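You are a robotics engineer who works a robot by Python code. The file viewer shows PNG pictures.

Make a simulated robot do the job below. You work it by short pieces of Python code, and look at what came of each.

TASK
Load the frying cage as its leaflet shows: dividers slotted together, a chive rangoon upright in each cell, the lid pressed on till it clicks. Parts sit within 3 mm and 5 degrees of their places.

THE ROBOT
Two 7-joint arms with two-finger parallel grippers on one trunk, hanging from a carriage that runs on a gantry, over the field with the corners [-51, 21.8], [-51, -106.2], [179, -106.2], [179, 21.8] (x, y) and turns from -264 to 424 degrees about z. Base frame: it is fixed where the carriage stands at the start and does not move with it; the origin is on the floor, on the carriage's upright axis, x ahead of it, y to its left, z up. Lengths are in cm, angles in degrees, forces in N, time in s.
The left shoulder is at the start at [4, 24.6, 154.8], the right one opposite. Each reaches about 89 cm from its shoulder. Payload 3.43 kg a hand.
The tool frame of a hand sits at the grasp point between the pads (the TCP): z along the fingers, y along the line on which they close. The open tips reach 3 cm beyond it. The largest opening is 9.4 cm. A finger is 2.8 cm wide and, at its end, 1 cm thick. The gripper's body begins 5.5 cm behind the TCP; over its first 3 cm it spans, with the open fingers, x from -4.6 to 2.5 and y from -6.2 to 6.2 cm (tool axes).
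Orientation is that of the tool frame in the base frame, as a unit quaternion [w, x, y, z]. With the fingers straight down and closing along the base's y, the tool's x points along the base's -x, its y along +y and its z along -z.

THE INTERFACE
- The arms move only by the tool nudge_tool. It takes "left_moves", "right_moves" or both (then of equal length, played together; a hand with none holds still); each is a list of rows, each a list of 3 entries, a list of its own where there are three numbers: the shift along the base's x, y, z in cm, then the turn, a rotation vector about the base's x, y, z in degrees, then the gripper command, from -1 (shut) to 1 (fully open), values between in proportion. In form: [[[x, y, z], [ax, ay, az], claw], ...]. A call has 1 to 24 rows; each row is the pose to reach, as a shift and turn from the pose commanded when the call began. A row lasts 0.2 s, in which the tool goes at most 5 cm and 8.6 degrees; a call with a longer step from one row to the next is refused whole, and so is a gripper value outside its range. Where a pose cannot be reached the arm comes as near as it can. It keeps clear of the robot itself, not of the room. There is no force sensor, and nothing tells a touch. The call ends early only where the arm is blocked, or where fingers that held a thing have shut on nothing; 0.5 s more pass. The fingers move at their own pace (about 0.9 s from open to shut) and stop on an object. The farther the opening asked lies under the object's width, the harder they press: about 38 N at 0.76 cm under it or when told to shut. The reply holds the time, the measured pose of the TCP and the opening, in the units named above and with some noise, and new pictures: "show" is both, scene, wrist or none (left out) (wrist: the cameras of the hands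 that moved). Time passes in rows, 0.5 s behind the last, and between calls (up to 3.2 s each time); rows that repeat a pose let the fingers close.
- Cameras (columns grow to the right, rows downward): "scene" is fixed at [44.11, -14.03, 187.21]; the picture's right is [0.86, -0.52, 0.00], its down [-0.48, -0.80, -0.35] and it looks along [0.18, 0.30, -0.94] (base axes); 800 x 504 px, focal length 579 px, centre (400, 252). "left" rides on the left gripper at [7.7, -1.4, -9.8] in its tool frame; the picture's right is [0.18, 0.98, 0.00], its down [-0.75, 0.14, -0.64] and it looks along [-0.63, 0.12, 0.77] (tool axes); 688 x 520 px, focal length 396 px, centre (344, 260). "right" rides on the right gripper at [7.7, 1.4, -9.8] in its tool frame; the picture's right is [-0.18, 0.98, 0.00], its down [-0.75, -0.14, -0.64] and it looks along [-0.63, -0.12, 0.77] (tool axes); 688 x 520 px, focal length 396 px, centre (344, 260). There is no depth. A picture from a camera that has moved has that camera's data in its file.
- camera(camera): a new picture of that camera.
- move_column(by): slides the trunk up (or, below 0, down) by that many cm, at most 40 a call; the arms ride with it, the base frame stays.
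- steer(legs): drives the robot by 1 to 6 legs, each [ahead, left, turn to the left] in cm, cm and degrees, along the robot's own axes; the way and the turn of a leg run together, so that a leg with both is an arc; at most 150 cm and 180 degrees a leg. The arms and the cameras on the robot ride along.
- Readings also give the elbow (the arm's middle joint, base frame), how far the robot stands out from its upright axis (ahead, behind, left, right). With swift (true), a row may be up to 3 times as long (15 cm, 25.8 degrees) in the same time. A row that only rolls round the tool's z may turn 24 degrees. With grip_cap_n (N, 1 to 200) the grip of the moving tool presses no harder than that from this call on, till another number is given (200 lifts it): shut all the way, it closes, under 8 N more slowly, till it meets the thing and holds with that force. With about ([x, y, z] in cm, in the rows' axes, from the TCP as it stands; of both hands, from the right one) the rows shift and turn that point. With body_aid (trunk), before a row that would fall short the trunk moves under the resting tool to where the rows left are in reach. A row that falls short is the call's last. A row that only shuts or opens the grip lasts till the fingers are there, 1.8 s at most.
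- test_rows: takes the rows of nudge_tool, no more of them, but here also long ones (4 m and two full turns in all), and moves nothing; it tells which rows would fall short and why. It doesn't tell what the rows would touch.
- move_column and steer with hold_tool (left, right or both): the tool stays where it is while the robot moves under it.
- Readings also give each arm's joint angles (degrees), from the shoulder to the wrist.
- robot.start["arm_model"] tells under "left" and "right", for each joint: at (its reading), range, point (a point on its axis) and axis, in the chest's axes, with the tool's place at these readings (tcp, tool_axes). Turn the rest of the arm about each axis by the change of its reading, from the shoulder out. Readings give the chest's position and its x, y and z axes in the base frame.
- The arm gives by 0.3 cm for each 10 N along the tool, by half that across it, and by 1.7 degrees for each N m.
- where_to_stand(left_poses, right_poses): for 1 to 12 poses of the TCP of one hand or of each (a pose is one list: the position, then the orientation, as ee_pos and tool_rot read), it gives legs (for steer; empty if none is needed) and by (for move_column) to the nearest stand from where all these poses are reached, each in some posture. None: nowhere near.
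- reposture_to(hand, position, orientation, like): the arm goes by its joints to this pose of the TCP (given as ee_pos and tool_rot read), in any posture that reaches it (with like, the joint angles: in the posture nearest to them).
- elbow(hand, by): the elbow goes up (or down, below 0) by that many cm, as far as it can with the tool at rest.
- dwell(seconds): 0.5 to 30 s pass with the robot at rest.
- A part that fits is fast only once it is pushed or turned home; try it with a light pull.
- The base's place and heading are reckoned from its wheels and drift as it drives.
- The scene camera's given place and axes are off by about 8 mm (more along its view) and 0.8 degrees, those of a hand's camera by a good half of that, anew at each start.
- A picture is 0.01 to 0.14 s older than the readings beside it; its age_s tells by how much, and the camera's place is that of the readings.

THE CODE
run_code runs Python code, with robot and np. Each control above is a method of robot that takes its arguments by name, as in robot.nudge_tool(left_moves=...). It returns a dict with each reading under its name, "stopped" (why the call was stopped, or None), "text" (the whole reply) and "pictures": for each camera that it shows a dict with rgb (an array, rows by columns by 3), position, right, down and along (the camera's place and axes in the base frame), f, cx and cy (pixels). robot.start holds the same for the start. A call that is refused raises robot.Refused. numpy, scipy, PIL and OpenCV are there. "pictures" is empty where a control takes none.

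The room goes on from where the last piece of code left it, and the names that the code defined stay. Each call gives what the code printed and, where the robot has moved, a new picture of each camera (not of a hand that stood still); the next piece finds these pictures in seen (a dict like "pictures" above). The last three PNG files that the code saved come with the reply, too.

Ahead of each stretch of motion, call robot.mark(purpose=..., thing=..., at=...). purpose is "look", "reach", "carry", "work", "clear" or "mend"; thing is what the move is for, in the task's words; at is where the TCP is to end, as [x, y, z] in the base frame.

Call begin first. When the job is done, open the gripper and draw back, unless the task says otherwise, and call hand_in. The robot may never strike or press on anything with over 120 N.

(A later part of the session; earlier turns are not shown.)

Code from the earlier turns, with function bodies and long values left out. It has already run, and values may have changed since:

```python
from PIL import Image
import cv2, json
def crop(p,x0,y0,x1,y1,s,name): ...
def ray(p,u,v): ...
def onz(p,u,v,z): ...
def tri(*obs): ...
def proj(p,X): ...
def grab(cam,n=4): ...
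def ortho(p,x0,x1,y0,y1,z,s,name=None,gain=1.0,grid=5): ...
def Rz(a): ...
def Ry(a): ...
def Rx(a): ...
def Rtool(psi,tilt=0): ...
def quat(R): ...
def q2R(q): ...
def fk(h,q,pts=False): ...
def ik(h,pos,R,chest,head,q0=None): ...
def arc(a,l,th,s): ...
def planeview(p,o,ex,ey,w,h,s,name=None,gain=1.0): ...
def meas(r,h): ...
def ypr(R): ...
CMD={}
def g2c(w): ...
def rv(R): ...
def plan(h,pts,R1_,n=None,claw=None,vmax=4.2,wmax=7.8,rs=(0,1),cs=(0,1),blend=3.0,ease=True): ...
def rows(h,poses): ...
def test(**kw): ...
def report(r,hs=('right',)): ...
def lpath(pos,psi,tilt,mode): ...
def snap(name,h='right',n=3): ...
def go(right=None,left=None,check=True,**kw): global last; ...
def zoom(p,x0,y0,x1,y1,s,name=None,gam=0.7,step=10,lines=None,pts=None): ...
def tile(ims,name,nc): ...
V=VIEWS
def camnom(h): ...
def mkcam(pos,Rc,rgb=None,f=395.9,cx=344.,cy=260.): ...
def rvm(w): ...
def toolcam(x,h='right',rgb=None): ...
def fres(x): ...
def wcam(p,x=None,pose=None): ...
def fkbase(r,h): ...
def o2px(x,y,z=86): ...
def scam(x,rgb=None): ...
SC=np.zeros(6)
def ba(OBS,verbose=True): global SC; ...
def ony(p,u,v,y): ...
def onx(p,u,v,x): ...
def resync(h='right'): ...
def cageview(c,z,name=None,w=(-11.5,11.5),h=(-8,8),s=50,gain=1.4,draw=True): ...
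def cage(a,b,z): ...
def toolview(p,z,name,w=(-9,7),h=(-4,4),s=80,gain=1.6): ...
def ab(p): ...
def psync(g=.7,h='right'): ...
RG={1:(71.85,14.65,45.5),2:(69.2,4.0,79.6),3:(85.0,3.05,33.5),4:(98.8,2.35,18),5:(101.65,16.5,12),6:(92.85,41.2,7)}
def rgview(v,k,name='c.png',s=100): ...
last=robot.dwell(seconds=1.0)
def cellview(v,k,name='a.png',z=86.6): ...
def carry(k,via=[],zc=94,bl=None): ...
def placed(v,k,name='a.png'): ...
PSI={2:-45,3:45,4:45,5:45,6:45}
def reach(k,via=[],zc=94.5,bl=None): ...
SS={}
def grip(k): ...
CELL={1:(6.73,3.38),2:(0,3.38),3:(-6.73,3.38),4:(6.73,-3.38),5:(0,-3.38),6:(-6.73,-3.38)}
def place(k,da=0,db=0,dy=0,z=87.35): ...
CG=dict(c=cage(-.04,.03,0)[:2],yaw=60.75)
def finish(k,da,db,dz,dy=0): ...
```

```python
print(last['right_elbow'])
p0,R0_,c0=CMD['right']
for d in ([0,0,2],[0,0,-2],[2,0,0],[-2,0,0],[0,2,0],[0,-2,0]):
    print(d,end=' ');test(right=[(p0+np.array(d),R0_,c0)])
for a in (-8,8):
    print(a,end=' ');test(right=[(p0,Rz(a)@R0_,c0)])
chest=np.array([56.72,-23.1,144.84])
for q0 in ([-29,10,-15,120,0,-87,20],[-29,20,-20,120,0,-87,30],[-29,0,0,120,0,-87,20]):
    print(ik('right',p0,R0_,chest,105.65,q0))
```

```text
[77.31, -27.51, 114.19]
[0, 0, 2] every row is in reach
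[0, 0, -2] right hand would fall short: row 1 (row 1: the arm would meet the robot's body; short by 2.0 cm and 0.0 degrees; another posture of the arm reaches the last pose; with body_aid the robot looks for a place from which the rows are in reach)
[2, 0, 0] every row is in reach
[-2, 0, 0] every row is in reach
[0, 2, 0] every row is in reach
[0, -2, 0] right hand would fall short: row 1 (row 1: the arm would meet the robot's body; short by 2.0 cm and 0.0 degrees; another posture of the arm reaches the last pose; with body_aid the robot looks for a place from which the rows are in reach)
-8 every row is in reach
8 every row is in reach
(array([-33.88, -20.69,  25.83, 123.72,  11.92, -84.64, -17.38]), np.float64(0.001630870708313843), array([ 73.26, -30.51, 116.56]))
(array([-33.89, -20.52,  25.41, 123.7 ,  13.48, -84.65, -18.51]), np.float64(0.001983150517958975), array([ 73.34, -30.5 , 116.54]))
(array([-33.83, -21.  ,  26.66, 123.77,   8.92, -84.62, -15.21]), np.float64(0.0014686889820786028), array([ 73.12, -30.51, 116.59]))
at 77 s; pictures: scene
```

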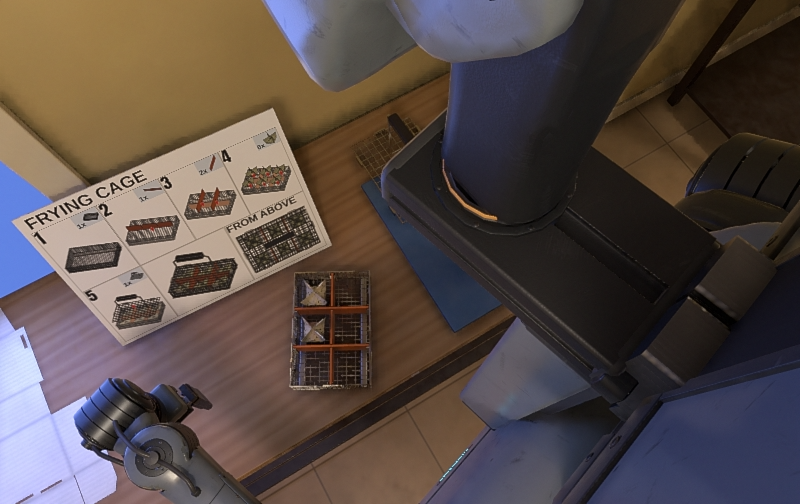

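```python
def tseq(seq,dz=0): test(right=[(np.array(p,float)+[0,0,dz],Rtool(ps),0) for p,ps in seq])
Y=CG['yaw']
a=[([85,3.05,94],78.5),(cage(*CELL[3],94),Y),(cage(*CELL[3],87.3),Y),(cage(*CELL[3],94),Y)]
for ps in (63,-27):
    print(ps);tseq(a+[([98.8,2.35,94],ps),([98.8,2.35,87.3],ps),([98.8,2.35,94],ps),(cage(*CELL[4],94),Y),(cage(*CELL[4],87.3),Y)],3.8)
for ps in (57,-33):
    print(ps);tseq(a+[([101.65,16.5,94],ps),([101.65,16.5,87.3],ps),([101.65,16.5,94],ps),(cage(*CELL[6],94),Y),(cage(*CELL[6],87.3),Y)],3.8)
```

```text
63
right hand would fall short: row 3, 5, 6, 8, 9 (row 3: the arm would meet the robot's body; short by 0.5 cm and 0.0 degrees; another posture of the arm reaches the last pose; with body_aid the robot looks for a place from which the rows are in reach)
-27
right hand would fall short: row 3 (row 3: the arm would meet the robot's body; short by 0.5 cm and 0.0 degrees; another posture of the arm reaches the last pose; with body_aid the robot looks for a place from which the rows are in reach)
57
right hand would fall short: row 3, 5, 6, 7, 8 (row 3: the arm would meet the robot's body; short by 0.5 cm and 0.0 degrees; another posture of the arm reaches the last pose; with body_aid the robot looks for a place from which the rows are in reach)
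-33
right hand would fall short: row 3 (row 3: the arm would meet the robot's body; short by 0.5 cm and 0.0 degrees; another posture of the arm reaches the last pose; with body_aid the robot looks for a place from which the rows are in reach)
at 77 s; pictures: scene
```

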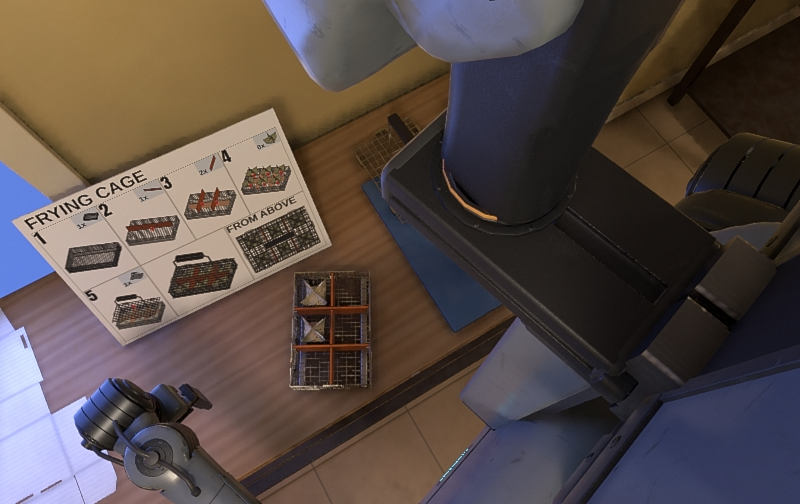

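```python
def put(c): return [(cage(*CELL[c],94),Y),(cage(*CELL[c],87.2),Y),(cage(*CELL[c],94),Y)]
def take(k,ps):
    x,y,_=RG[k];z=87.3 if k!=6 else 86.4
    return [([x,y,94],ps),([x,y,z],ps),([x,y,94],ps)]
up=[([85,3.05,94],78.5)]
for c1,c2,c3 in [(4,5,6),(4,3,6),(4,6,3),(5,4,3),(5,4,6),(4,5,3)]:
    print(c1,c2,c3,end=' ');tseq(up+put(c1)+take(4,-27)+put(c2)+take(5,-33)+put(c3),3.8)
for c in (3,6):
  for ps in (52,-38):
    print('far',c,ps,end=' ');tseq(up+put(4)+[([84,19,94],ps)]+take(6,ps)+[([84,19,94],ps)]+put(c),3.8)
```

```text
4 5 6 every row is in reach
4 3 6 every row is in reach
4 6 3 every row is in reach
5 4 3 every row is in reach
5 4 6 every row is in reach
4 5 3 every row is in reach
far 3 52 right hand would fall short: row 5 (row 5: the arm would meet the robot's body; short by 2.9 cm and 1.0 degrees; another posture of the arm reaches the last pose; with body_aid the robot looks for a place from which the rows are in reach)
far 3 -38 every row is in reach
far 6 52 right hand would fall short: row 5 (row 5: the arm would meet the robot's body; short by 2.9 cm and 1.0 degrees; another posture of the arm reaches the last pose; with body_aid the robot looks for a place from which the rows are in reach)
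far 6 -38 every row is in reach
at 77 s; pictures: scene
```

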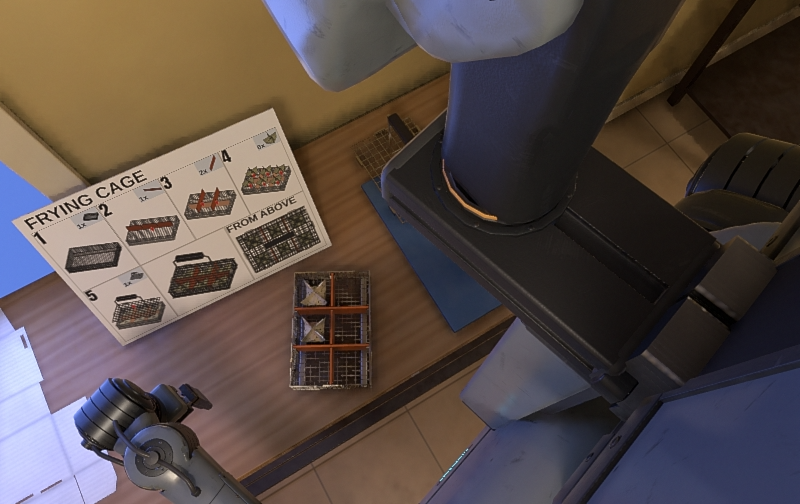

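```python
CELL={1:(6.73,3.38),2:(0,3.38),3:(6.73,-3.38),4:(0,-3.38),5:(-6.73,3.38),6:(-6.73,-3.38)}
PSI.update({4:-45,5:-45,6:-45})
robot.mark(purpose='reach',thing='chive rangoon',at=[85.08,3.14,87.4])
last=robot.move_column(by=-3.85)
for h in CMD: CMD[h][0]=CMD[h][0]+[0,0,-3.85]
report(last,['right','left'])
psync(.6)
tg=np.array([85.08,3.14,max(87.4,CMD['right'][0][2]+.05)]);R=Rtool(79.7)
go(right=[(tg,R,g2c(4.4)),(tg,R,-1)],grip_cap_n=3)
snap('G3g');toolview(V['G3g'],1.25,'c.png',w=(-5,5),h=(-4,4),s=80);
```

```text
right cmd [85.    3.02 87.24] [78.53  0.03  0.11] | meas [84.81  2.86 87.26] [78.55  0.09  0.07] | fk [84.94  2.94 87.34] [78.49  0.11  0.13] | w 5.17 q [-29.1, -10.7, 12.1, 119.8, 75.6, -86.8, -64.2]
left cmd [17.71  9.22 90.83] [105.7   0.    0. ] | meas [17.73  9.19 90.81] [105.69   0.02  -0.16] | fk [17.68  9.21 90.87] [105.65   0.01  -0.02] | w 9.41 q [-2.3, -0.3, 6.5, 101.7, -0.1, -99.4, -6.4]
t 78.0 chest [56.77, -23.15, 141.05] stopped None []
right cmd [85.08  3.14 87.4 ] [79.7  0.   0. ] | meas [85.16  3.09 87.41] [79.61  0.25  0.06] | fk [85.13  3.12 87.43] [79.45  0.13  0.11] | w 3.07 q [-29.2, -9.9, 11.9, 119.8, 75.1, -87.4, -64.1]
t 79.9 chest [56.77, -23.16, 141.04] stopped None ["right joints allow a turn about the tool's z of: [240.0, 0.0]"]
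at 80 s; pictures: scene, right, left, c.png
```

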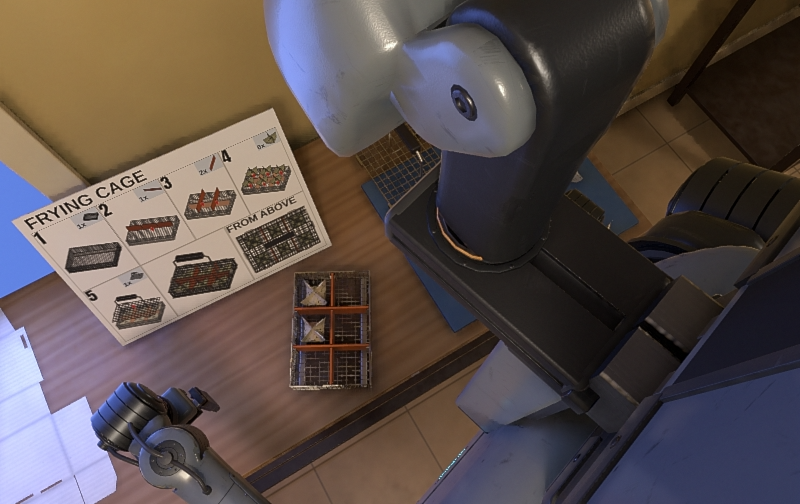

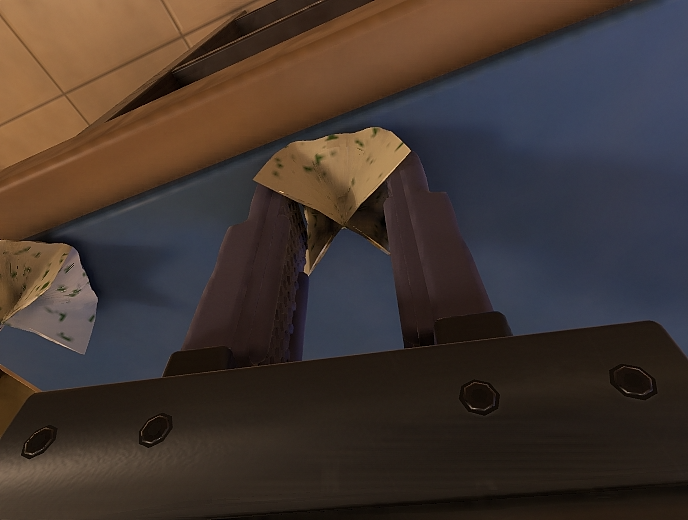

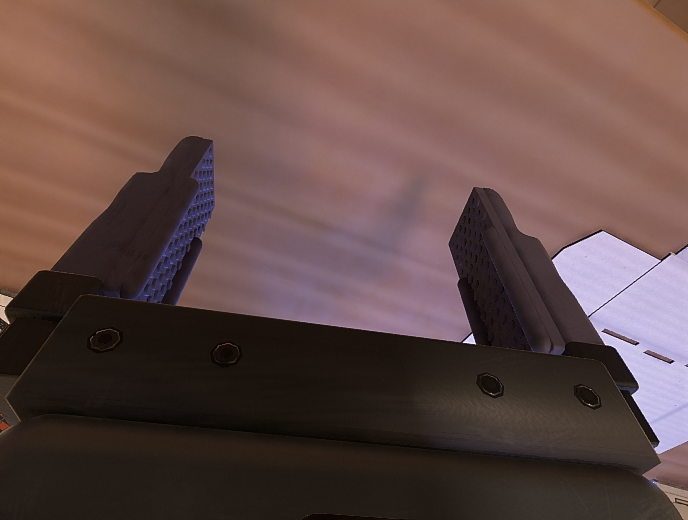

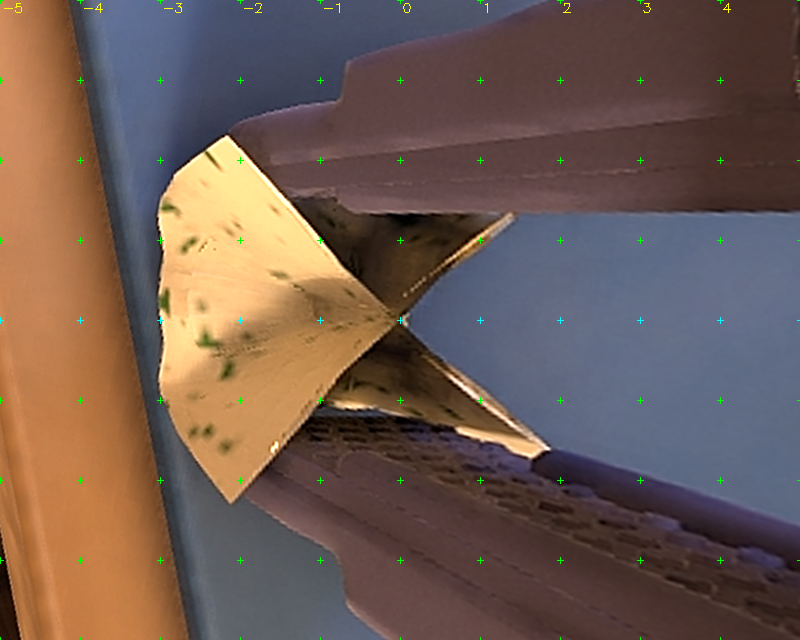

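```python
carry(3)
```

```text
right cmd [52.11 16.77 92.  ] [60.75  0.    0.  ] | meas [53.34 16.07 93.3 ] [60.67  0.21 -0.14] | fk [53.33 16.1  93.35] [60.66  0.21 -0.21] | w 2.48 q [8.2, 7.9, -44.2, 100.9, 45.6, -106.3, 44.1]
t 82.7 chest [56.77, -23.15, 141.0] stopped stopped in row 11 (right hand): the held thing left the tool; the commanded pose is now the measured one ["right joints allow a turn about the tool's z of: [140.0, -40.0]", 'stopped in row 11 (right hand): the held thing left the tool; the commanded pose is now the measured one']
Traceback (most recent call last):
  File "code54", line 2, in <module>
    carry(3)
    ~~~~~^^^
  File "code41", line 8, in carry
    go(right=plan('right',[[p0[0],p0[1],zc]]+via+[[tg[0],tg[1],zc],tg],Rtool(CG['yaw']),blend=bl or [(5,6)]+[8]*len(via)+[(7,1.9)],rs=(.12,.9),vmax=4.4))
    ~~^^^^^^^^^^^^^^^^^^^^^^^^^^^^^^^^^^^^^^^^^^^^^^^^^^^^^^^^^^^^^^^^^^^^^^^^^^^^^^^^^^^^^^^^^^^^^^^^^^^^^^^^^^^^^^^^^^^^^^^^^^^^^^^^^^^^^^^^^^^^^^^^^^^
  File "code13", line 16, in go
    if r['stopped'] or 'out of reach' in r['text']: raise RuntimeError('ended early')
                                                    ^^^^^^^^^^^^^^^^^^^^^^^^^^^^^^^^^
RuntimeError: ended early
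at 83 s; pictures: scene, right
```

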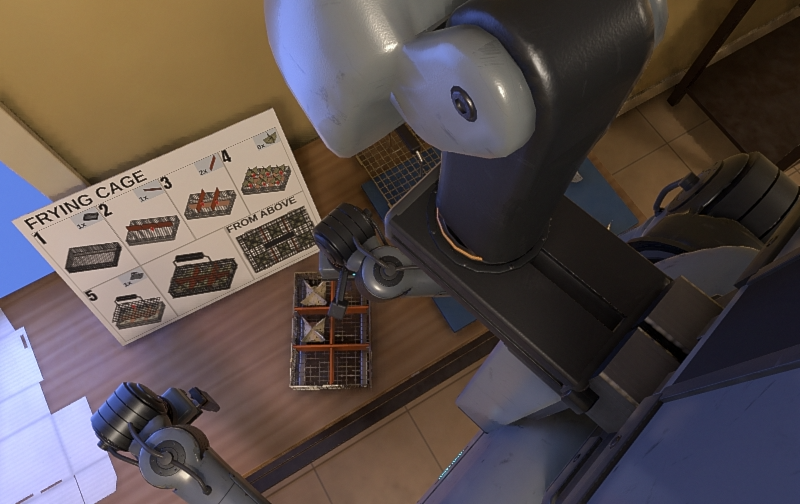

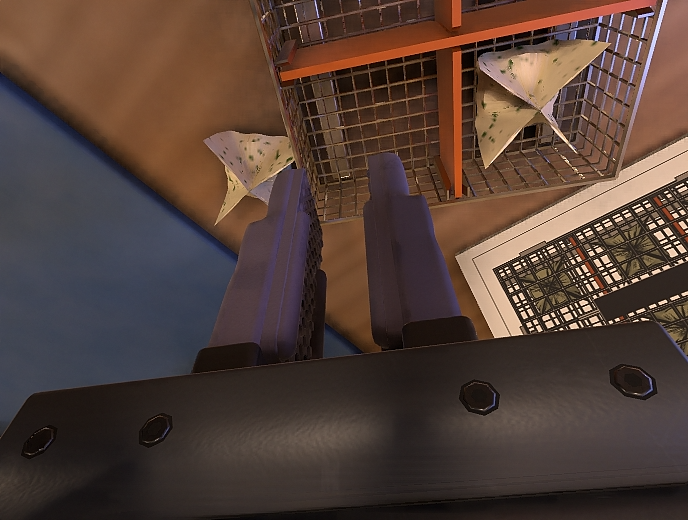

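```python
resync();snap('D1');SD=grab('scene',4)
zoom(V['D1'],190,110,330,240,8,'a.png')
cageview(wcam(V['D1']),85.35,'b.png',w=(0,13),h=(-14,-2),s=80)
cageview(wcam(V['D1']),86.6,'c.png',w=(0,13),h=(-8,8),s=70);
```

```text
at 84 s; pictures: a.png, b.png, c.png
```

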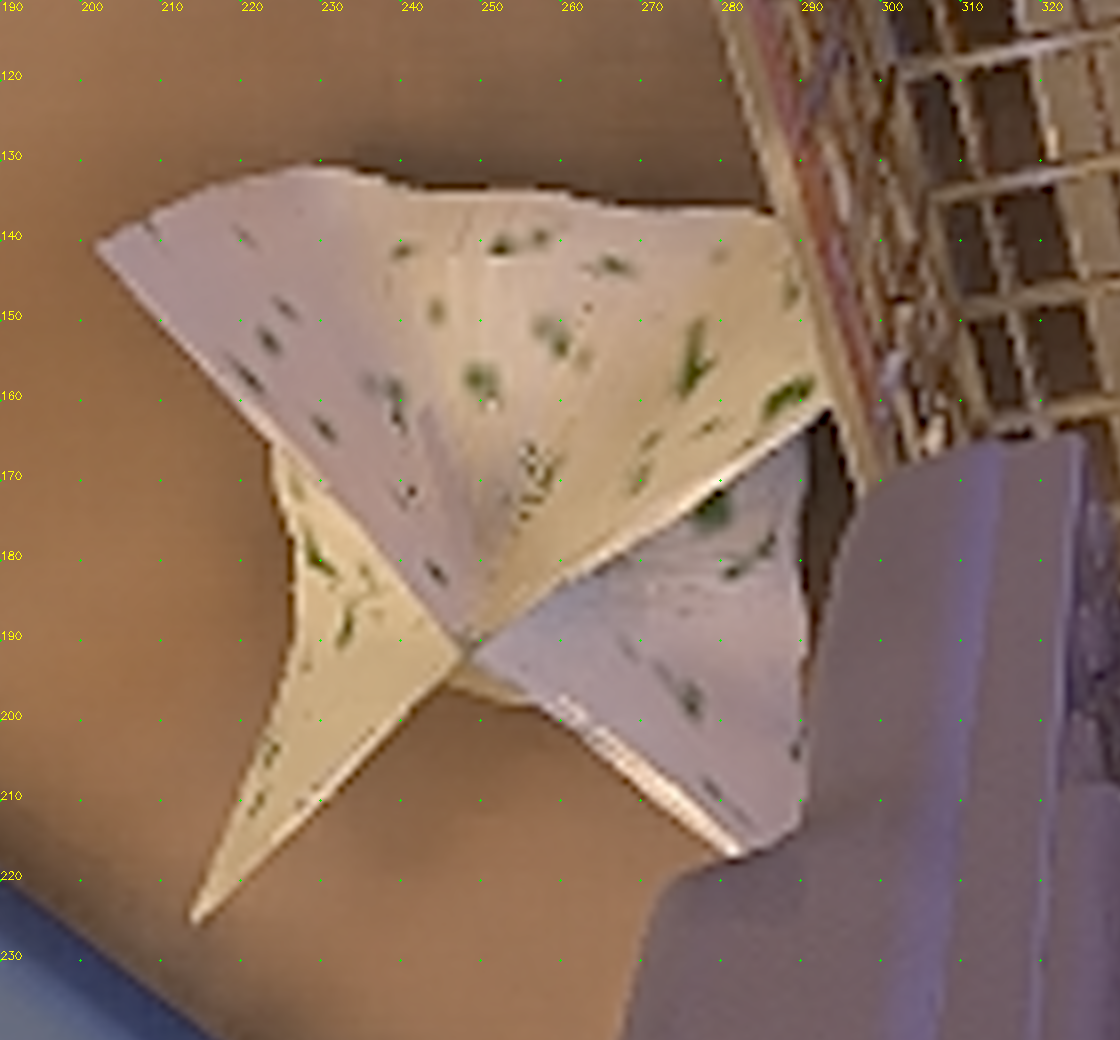

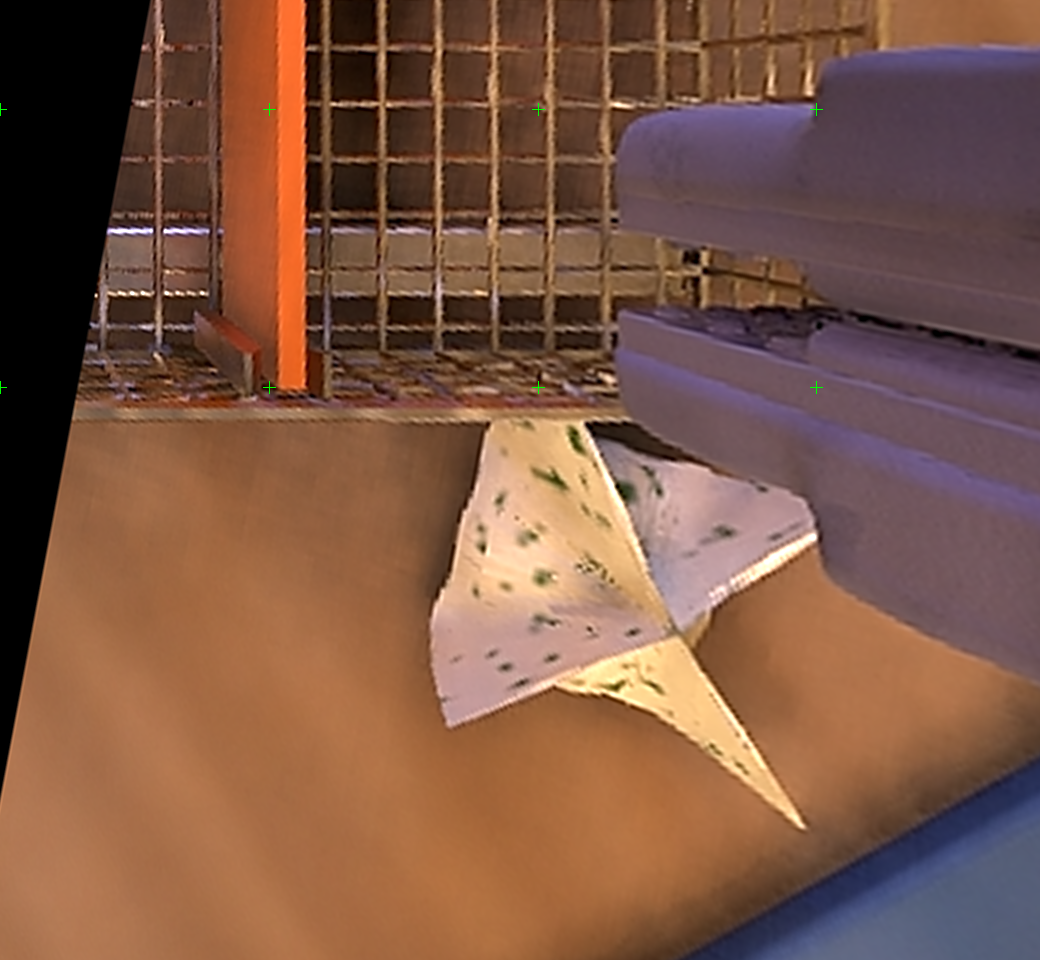

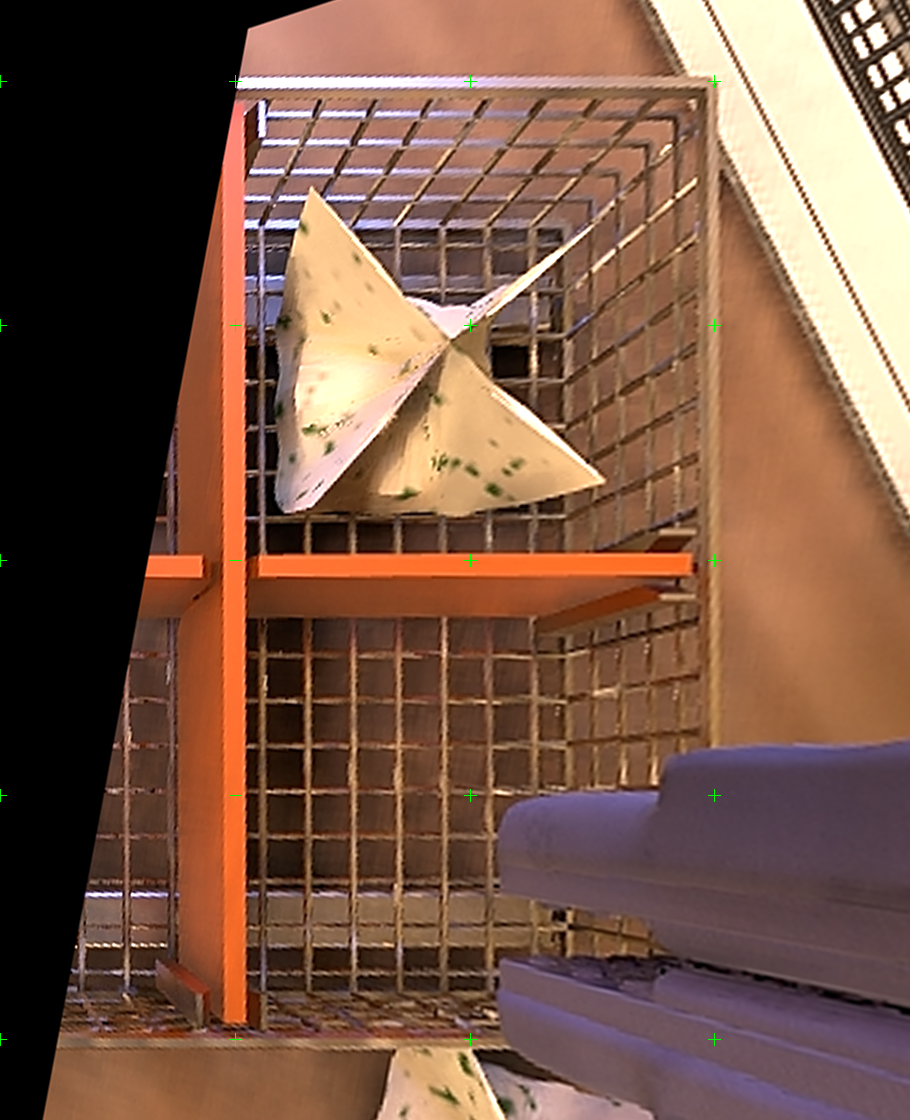

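```python
CMD['right'][2]=g2c(.6)
pD=cage(8.4,-9.9,0);RG[3]=(pD[0],pD[1],CG['yaw']+28);PSI[3]=-135
ZR={k:86.2 for k in range(1,7)};ZR[3]=ZR[6]=85.35
def rgview(v,k,name='c.png',s=100):
    x,y,th=RG[k]
    im=ortho(wcam(V[v]),x-5,x+5,y-5,y+5,ZR[k],s,gain=1.4,grid=1)
    for a in range(4):
        d=Rz(th+90*a)[:2,0]*3.05*s;cv2.line(im,(5*s,5*s),(int(5*s+d[0]),int(5*s-d[1])),(255,0,0),1,cv2.LINE_AA)
    Image.fromarray(im).save(name)
x,y,th=RG[3];ps=th-135
tseq([([x,y,91],ps),([x,y,86.3],ps),([x,y,93],ps),(cage(*CELL[3],93),Y-90),(cage(*CELL[3],87.2),Y-90),(cage(*CELL[3],94),Y-90)]+take(4,-27)+put(4))
robot.mark(purpose='mend',thing='fallen chive rangoon',at=[x,y,91])
go(right=plan('right',[[x,y,93],[x,y,91]],Rtool(ps),blend=[(4,2)],rs=(0,.95),claw=g2c(4.6),cs=(0,.5)))
snap('D2');rgview('D2',3)
```

```text
every row is in reach
right cmd [58.61 15.04 91.  ] [-46.25   0.     0.  ] | meas [58.58 15.1  91.16] [-46.31  -0.05  -0.11] | fk [58.6  15.08 91.05] [-46.2    0.07  -0.16] | w 4.61 q [5.6, 13.7, -46.2, 102.7, 64.9, -105.1, 134.0]
t 88.1 chest [56.77, -23.15, 141.05] stopped None ["right joints allow a turn about the tool's z of: [40.0, -320.0]"]
at 88 s; pictures: scene, right, c.png
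```

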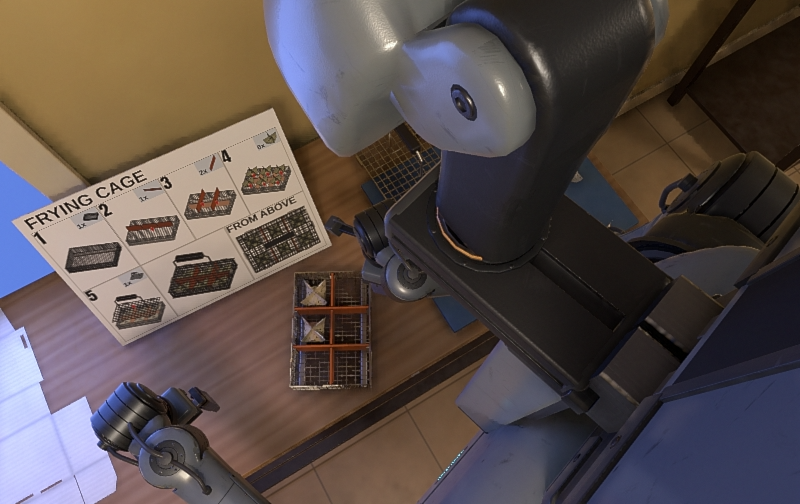

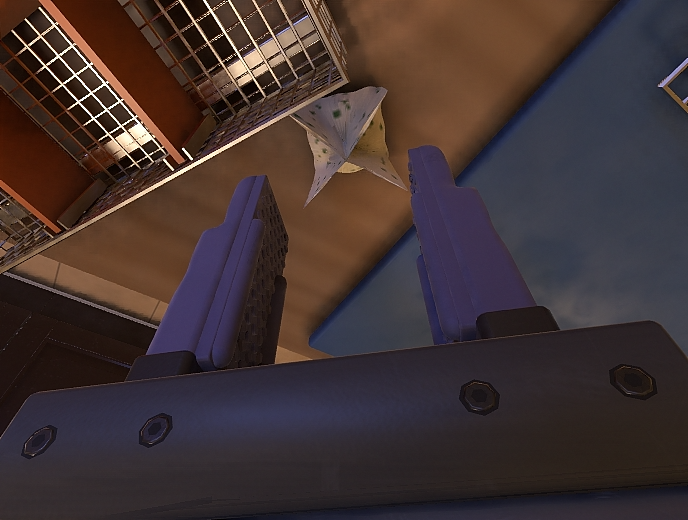

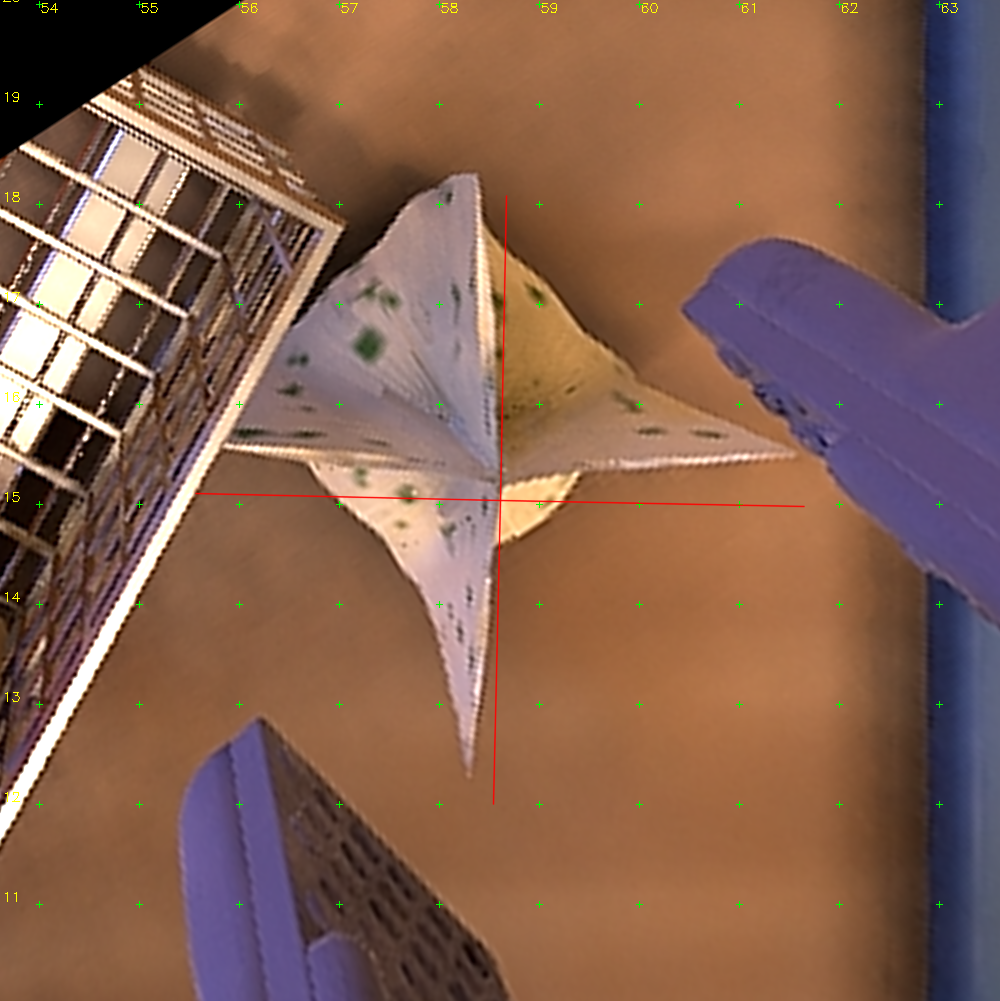

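```python
c2=wcam(V['D2'])
ap,e=tri((wcam(V['D1']),248.5,191.5),(c2,*proj(c2,[58.58,15.27,85.35])));print(ap,e,ab(ap))
print(tri((wcam(V['D1']),214,225.5),(c2,*proj(c2,[61.57,15.5,85.35]))),tri((wcam(V['D1']),202,140.8),(c2,*proj(c2,[58.3,12.28,85.35]))))
RG[3]=(ap[0],ap[1],89.3);ZR[3]=ZR[6]=float(np.clip(ap[2]-.05,85.15,85.4))
def grip(k):
    psync(.5);x,y,th=RG[k];z=ZR[k]+1.0
    robot.mark(purpose='mend' if k==3 else 'reach',thing='chive rangoon',at=[x,y,z])
    pp=plan('right',[[x,y,z+2.4],[x,y,z]],Rtool(th+PSI[k]),blend=[(1,1)],n=4,rs=(0,.5),claw=g2c(4.2),cs=(0,.6))
    go(right=pp+[(pp[-1][0],pp[-1][1],-1)]*3,grip_cap_n=5)
    snap(f'G{k}g');toolview(V[f'G{k}g'],1.05,'c.png',w=(-5,5),h=(-4,4),s=80)
grip(3)
```

```text
[58.69 15.16 85.16] [0.06, 0.06] [ 8.54 -9.91]
(array([61.74, 15.37, 85.07]), [0.04, 0.04]) (array([58.42, 12.05, 85.01]), [0.04, 0.04])
right cmd [58.69 15.16 86.15] [-45.7   0.    0. ] | meas [58.67 15.07 86.15] [-45.54   0.09   0.21] | fk [58.6  15.08 86.14] [-45.64   0.03   0.17] | w 3.16 q [-0.1, 4.2, -36.5, 94.1, 64.3, -93.5, 123.6]
t 90.8 chest [56.78, -23.16, 141.04] stopped None ["right joints allow a turn about the tool's z of: [60.0, -360.0]"]
at 91 s; pictures: scene, right, c.png
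```

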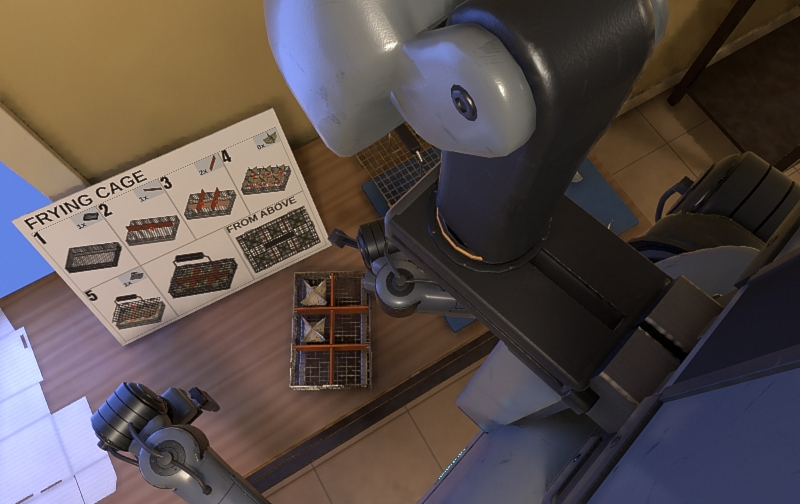

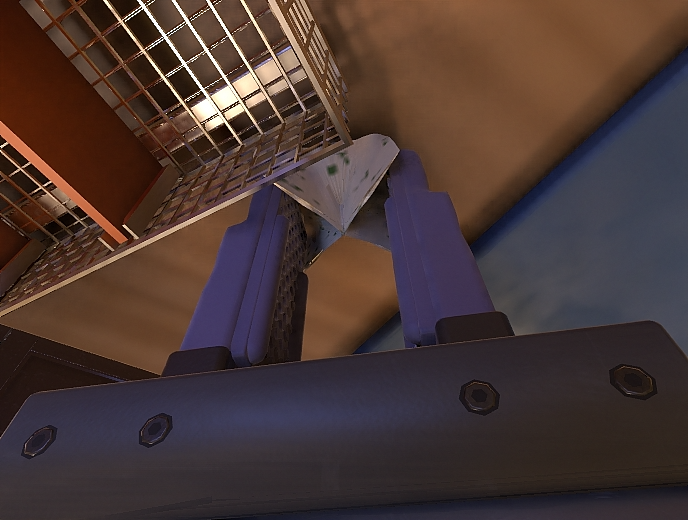

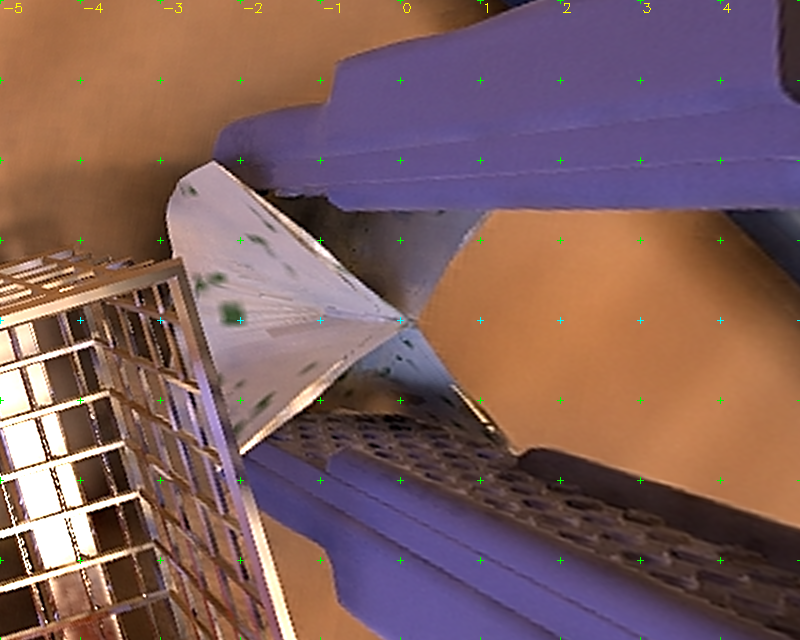

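```python
for i in range(3):
    w0=last['right_grip_width'];last=robot.dwell(seconds=.5);print(last['time'],last['right_grip_width'])
    if abs(last['right_grip_width']-w0)<.04: break
snap('G3g');toolview(V['G3g'],1.05,'c.png',w=(-5,5),h=(-4,4),s=80);
```

```text
91.3 3.15
at 91 s; pictures: scene, c.png
```

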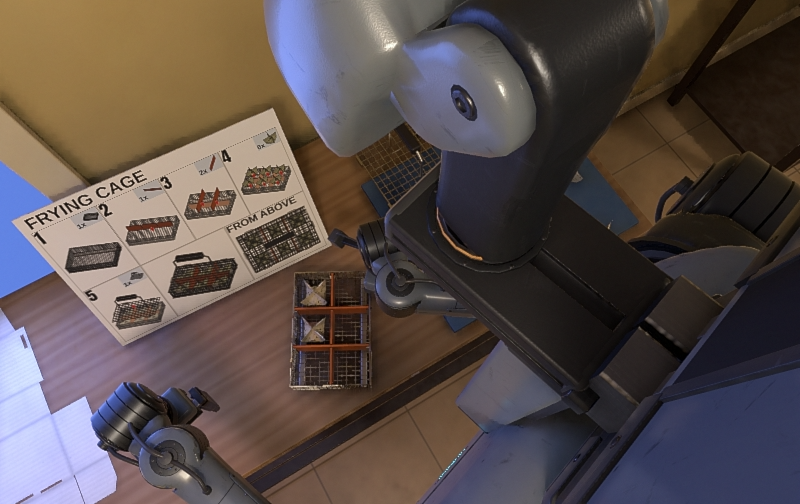

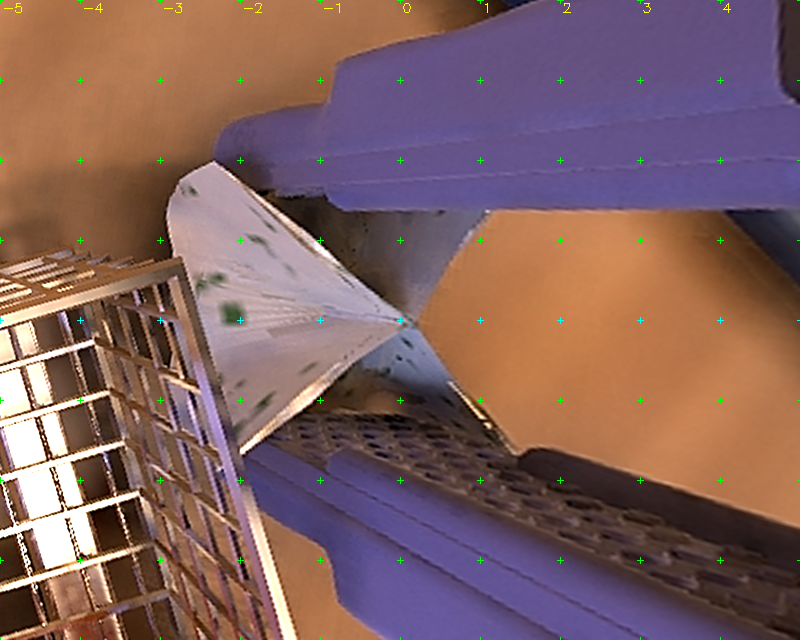

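```python
p0=CMD['right'][0];a0,b0=ab(p0);tg=cage(*CELL[3],91.9)
robot.mark(purpose='mend',thing='fallen chive rangoon',at=tg.tolist())
go(right=plan('right',[cage(a0,b0-.45,87),cage(a0,b0-.45,93),cage(*CELL[3],93),tg],Rtool(Y-90),blend=[.4,(1.8,2.5),(3,1)],rs=(.4,.95),vmax=2.2))
snap('G3c');print(ab(fkbase(last,'right')[0]))
cellview('G3c',3);toolview(V['G3c'],1.05,'b.png',w=(-5,5),h=(-4,4),s=80);
```

```text
right cmd [52.11 16.77 91.9 ] [-29.25   0.     0.  ] | meas [52.15 16.63 91.86] [-29.07  -0.08   0.14] | fk [52.16 16.74 91.76] [-29.11  -0.18   0.26] | w 3.06 q [11.4, 6.0, -47.8, 94.4, 57.4, -104.5, 125.0]
t 93.5 chest [56.77, -23.16, 141.04] stopped None ["right joints allow a turn about the tool's z of: [60.0, -170.0]"]
[ 6.74 -3.44]
at 94 s; pictures: scene, right, a.png, b.png
```

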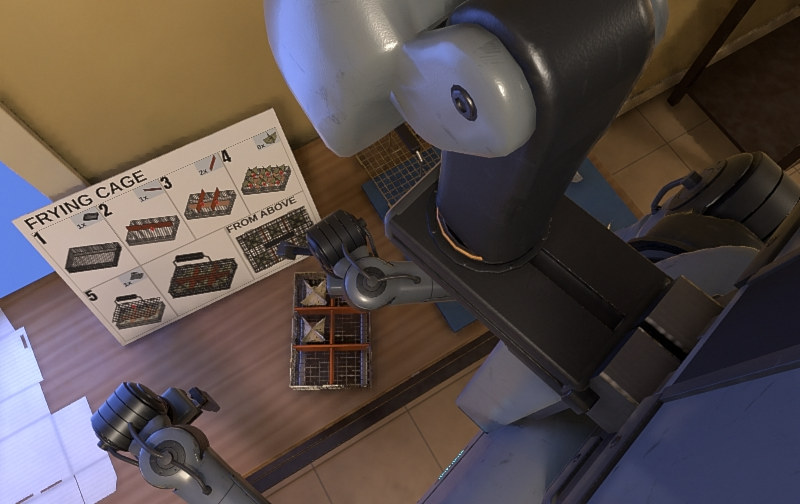

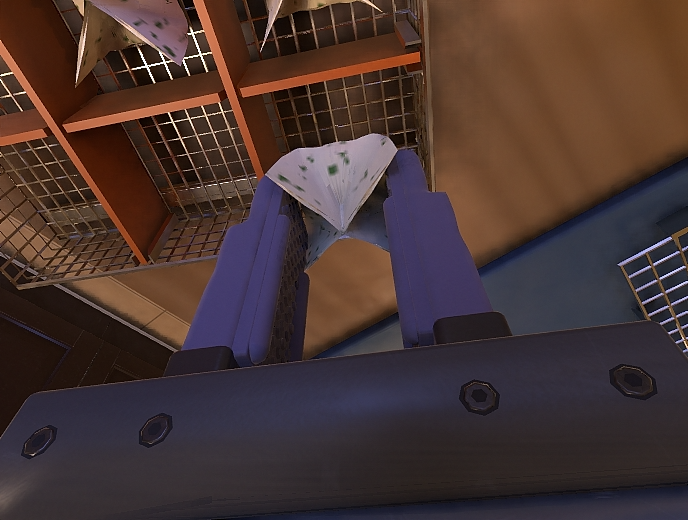

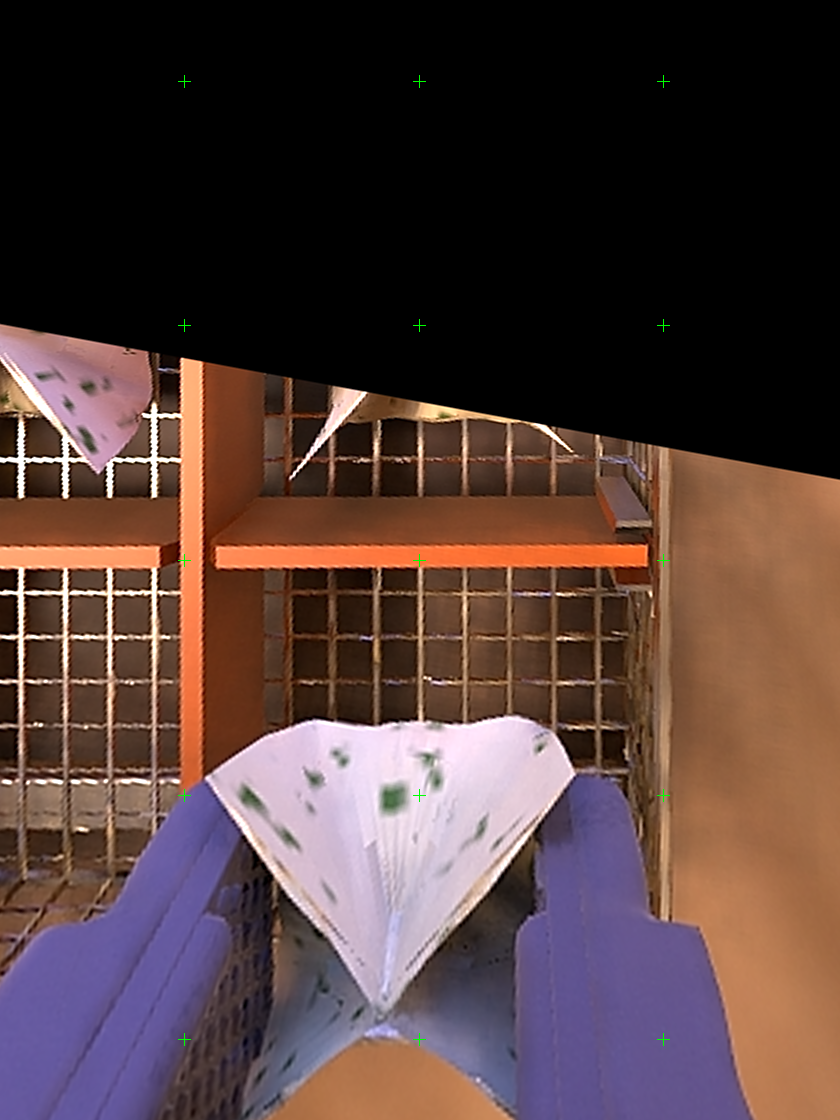

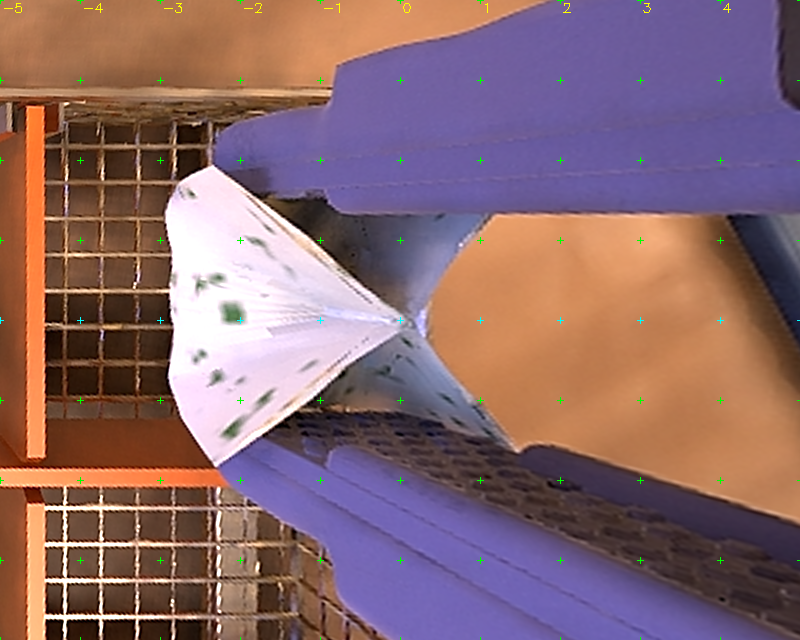

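```python
def place(k,da=0,db=0,dy=0,z=87.22,w=3.9):
    psync(.45);a,b=CELL[k];tg=cage(a+da,b+db,z)
    robot.mark(purpose='carry',thing='chive rangoon',at=tg.tolist())
    pp=plan('right',[cage(a+da,b+db,90.8),tg],Rtool(CG['yaw']+dy),n=5,blend=.8,rs=(0,.4))
    go(right=pp);print(ab(fkbase(last,'right')[0]))
    e=ab(fkbase(last,'right')[0])-[a+da,b+db]
    if np.linalg.norm(e)>.17: snap(f'G{k}p');placed(f'G{k}p',k);print('not released');return
    robot.mark(purpose='clear',thing='chive rangoon',at=tg.tolist())
    go(right=[(pp[-1][0],pp[-1][1],g2c(w))]);snap(f'G{k}r');placed(f'G{k}r',k)
CG=dict(c=cage(.04,.05,0)[:2],yaw=60.75)
place(3,0,.03,-90)
```

```text
right cmd [52.06 16.84 87.22] [-29.25   0.     0.  ] | meas [52.13 16.82 87.25] [-29.07  -0.22   0.06] | fk [52.04 16.87 87.25] [-29.03  -0.18   0.01] | w 2.95 q [6.8, -0.8, -39.9, 86.6, 56.0, -94.5, 118.5]
t 95.1 chest [56.77, -23.16, 141.04] stopped None ["right joints allow a turn about the tool's z of: [70.0, -360.0]"]
[ 6.75 -3.33]
right cmd [52.06 16.84 87.22] [-29.25   0.     0.  ] | meas [52.13 16.82 87.25] [-29.07  -0.22   0.06] | fk [52.05 16.87 87.25] [-29.13  -0.17   0.  ] | w 3.94 q [6.8, -0.8, -39.9, 86.6, 56.1, -94.5, 118.5]
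t 95.9 chest [56.77, -23.16, 141.04] stopped None ["right joints allow a turn about the tool's z of: [70.0, -360.0]"]
at 96 s; pictures: scene, right, a.png
```

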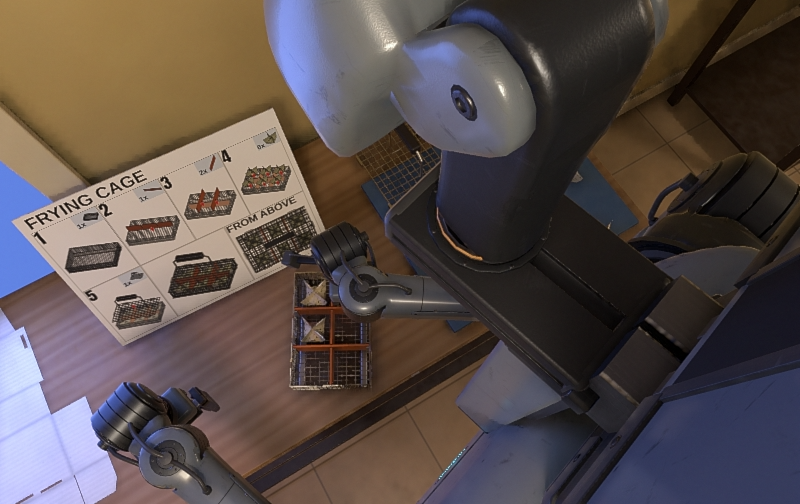

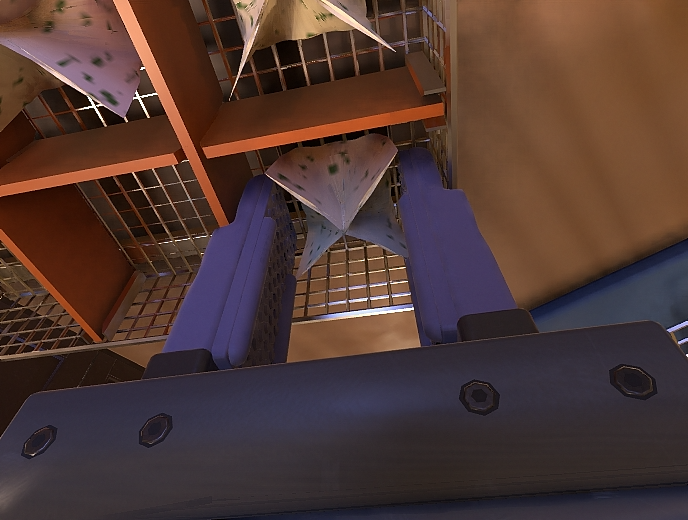

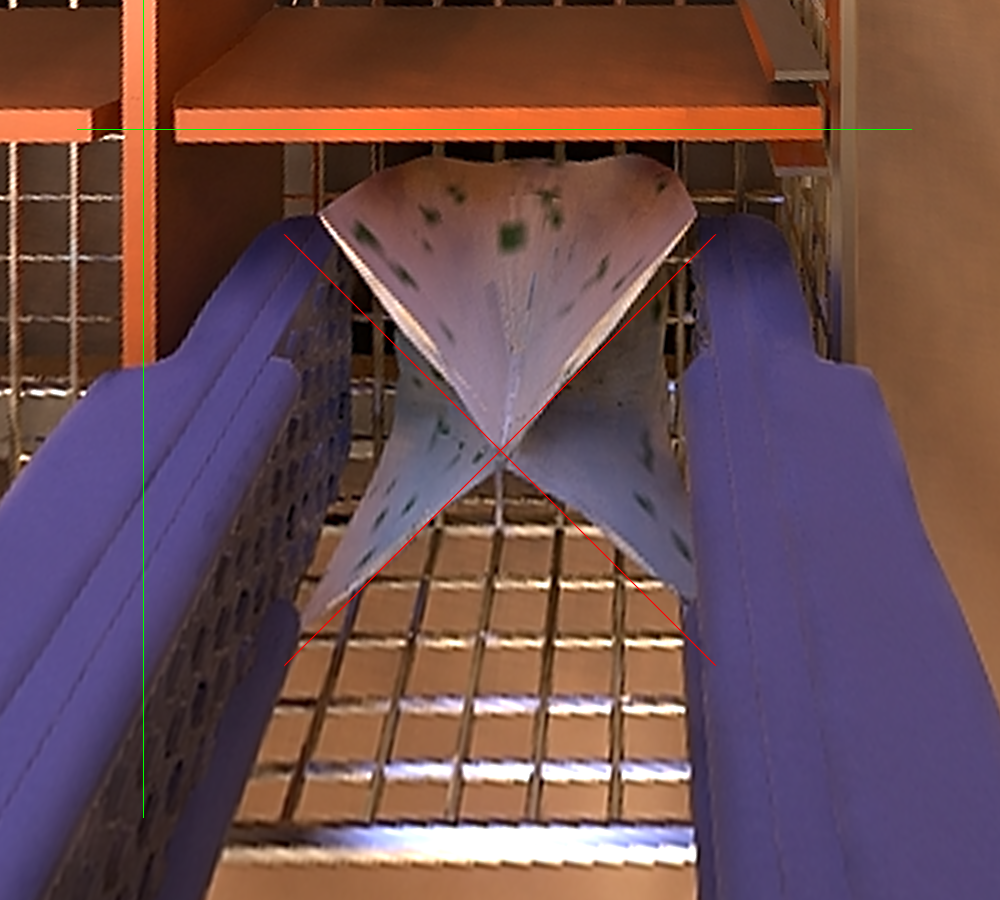

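```python
def reach(k,via=[],zc=94,bl=None):
    p0=CMD['right'][0];x,y,th=RG[k];zh=ZR[k]+4.8
    robot.mark(purpose='reach',thing='chive rangoon',at=[x,y,zh])
    pp=plan('right',[[p0[0],p0[1],zc]]+via+[[x,y,zc],[x,y,zh]],Rtool(th+PSI[k]),blend=bl or [(3.8,7)]+[8]*len(via)+[(8,2.9)],rs=(.12,.9),claw=g2c(5.0),cs=(.25,.7),vmax=4.6)
    t=robot.test_rows(right_moves=rows('right',pp+[(np.array([x,y,zh-4.0]),pp[-1][1],0)]))['text'];assert 'every row' in t,t
    go(right=pp)
    snap(f'G{k}h');rgview(f'G{k}h',k)
    S=grab('scene',4);cageview(scam(SC,S['rgb']),86.2,'b.png',s=40);return S
SS[4]=reach(4,via=[[80,10,94]])
```

```text
right cmd [98.8   2.35 91.  ] [-27.   0.   0.] | meas [98.62  2.29 91.  ] [-27.07   0.06  -0.25] | fk [98.62  2.44 91.07] [-27.16   0.01  -0.19] | w 5.01 q [-25.4, -6.0, 36.8, 118.8, 64.8, -101.6, 32.5]
t 99.3 chest [56.77, -23.23, 140.89] stopped None ["right joints allow a turn about the tool's z of: [140.0, -60.0]"]
at 99 s; pictures: scene, right, c.png, b.png
```

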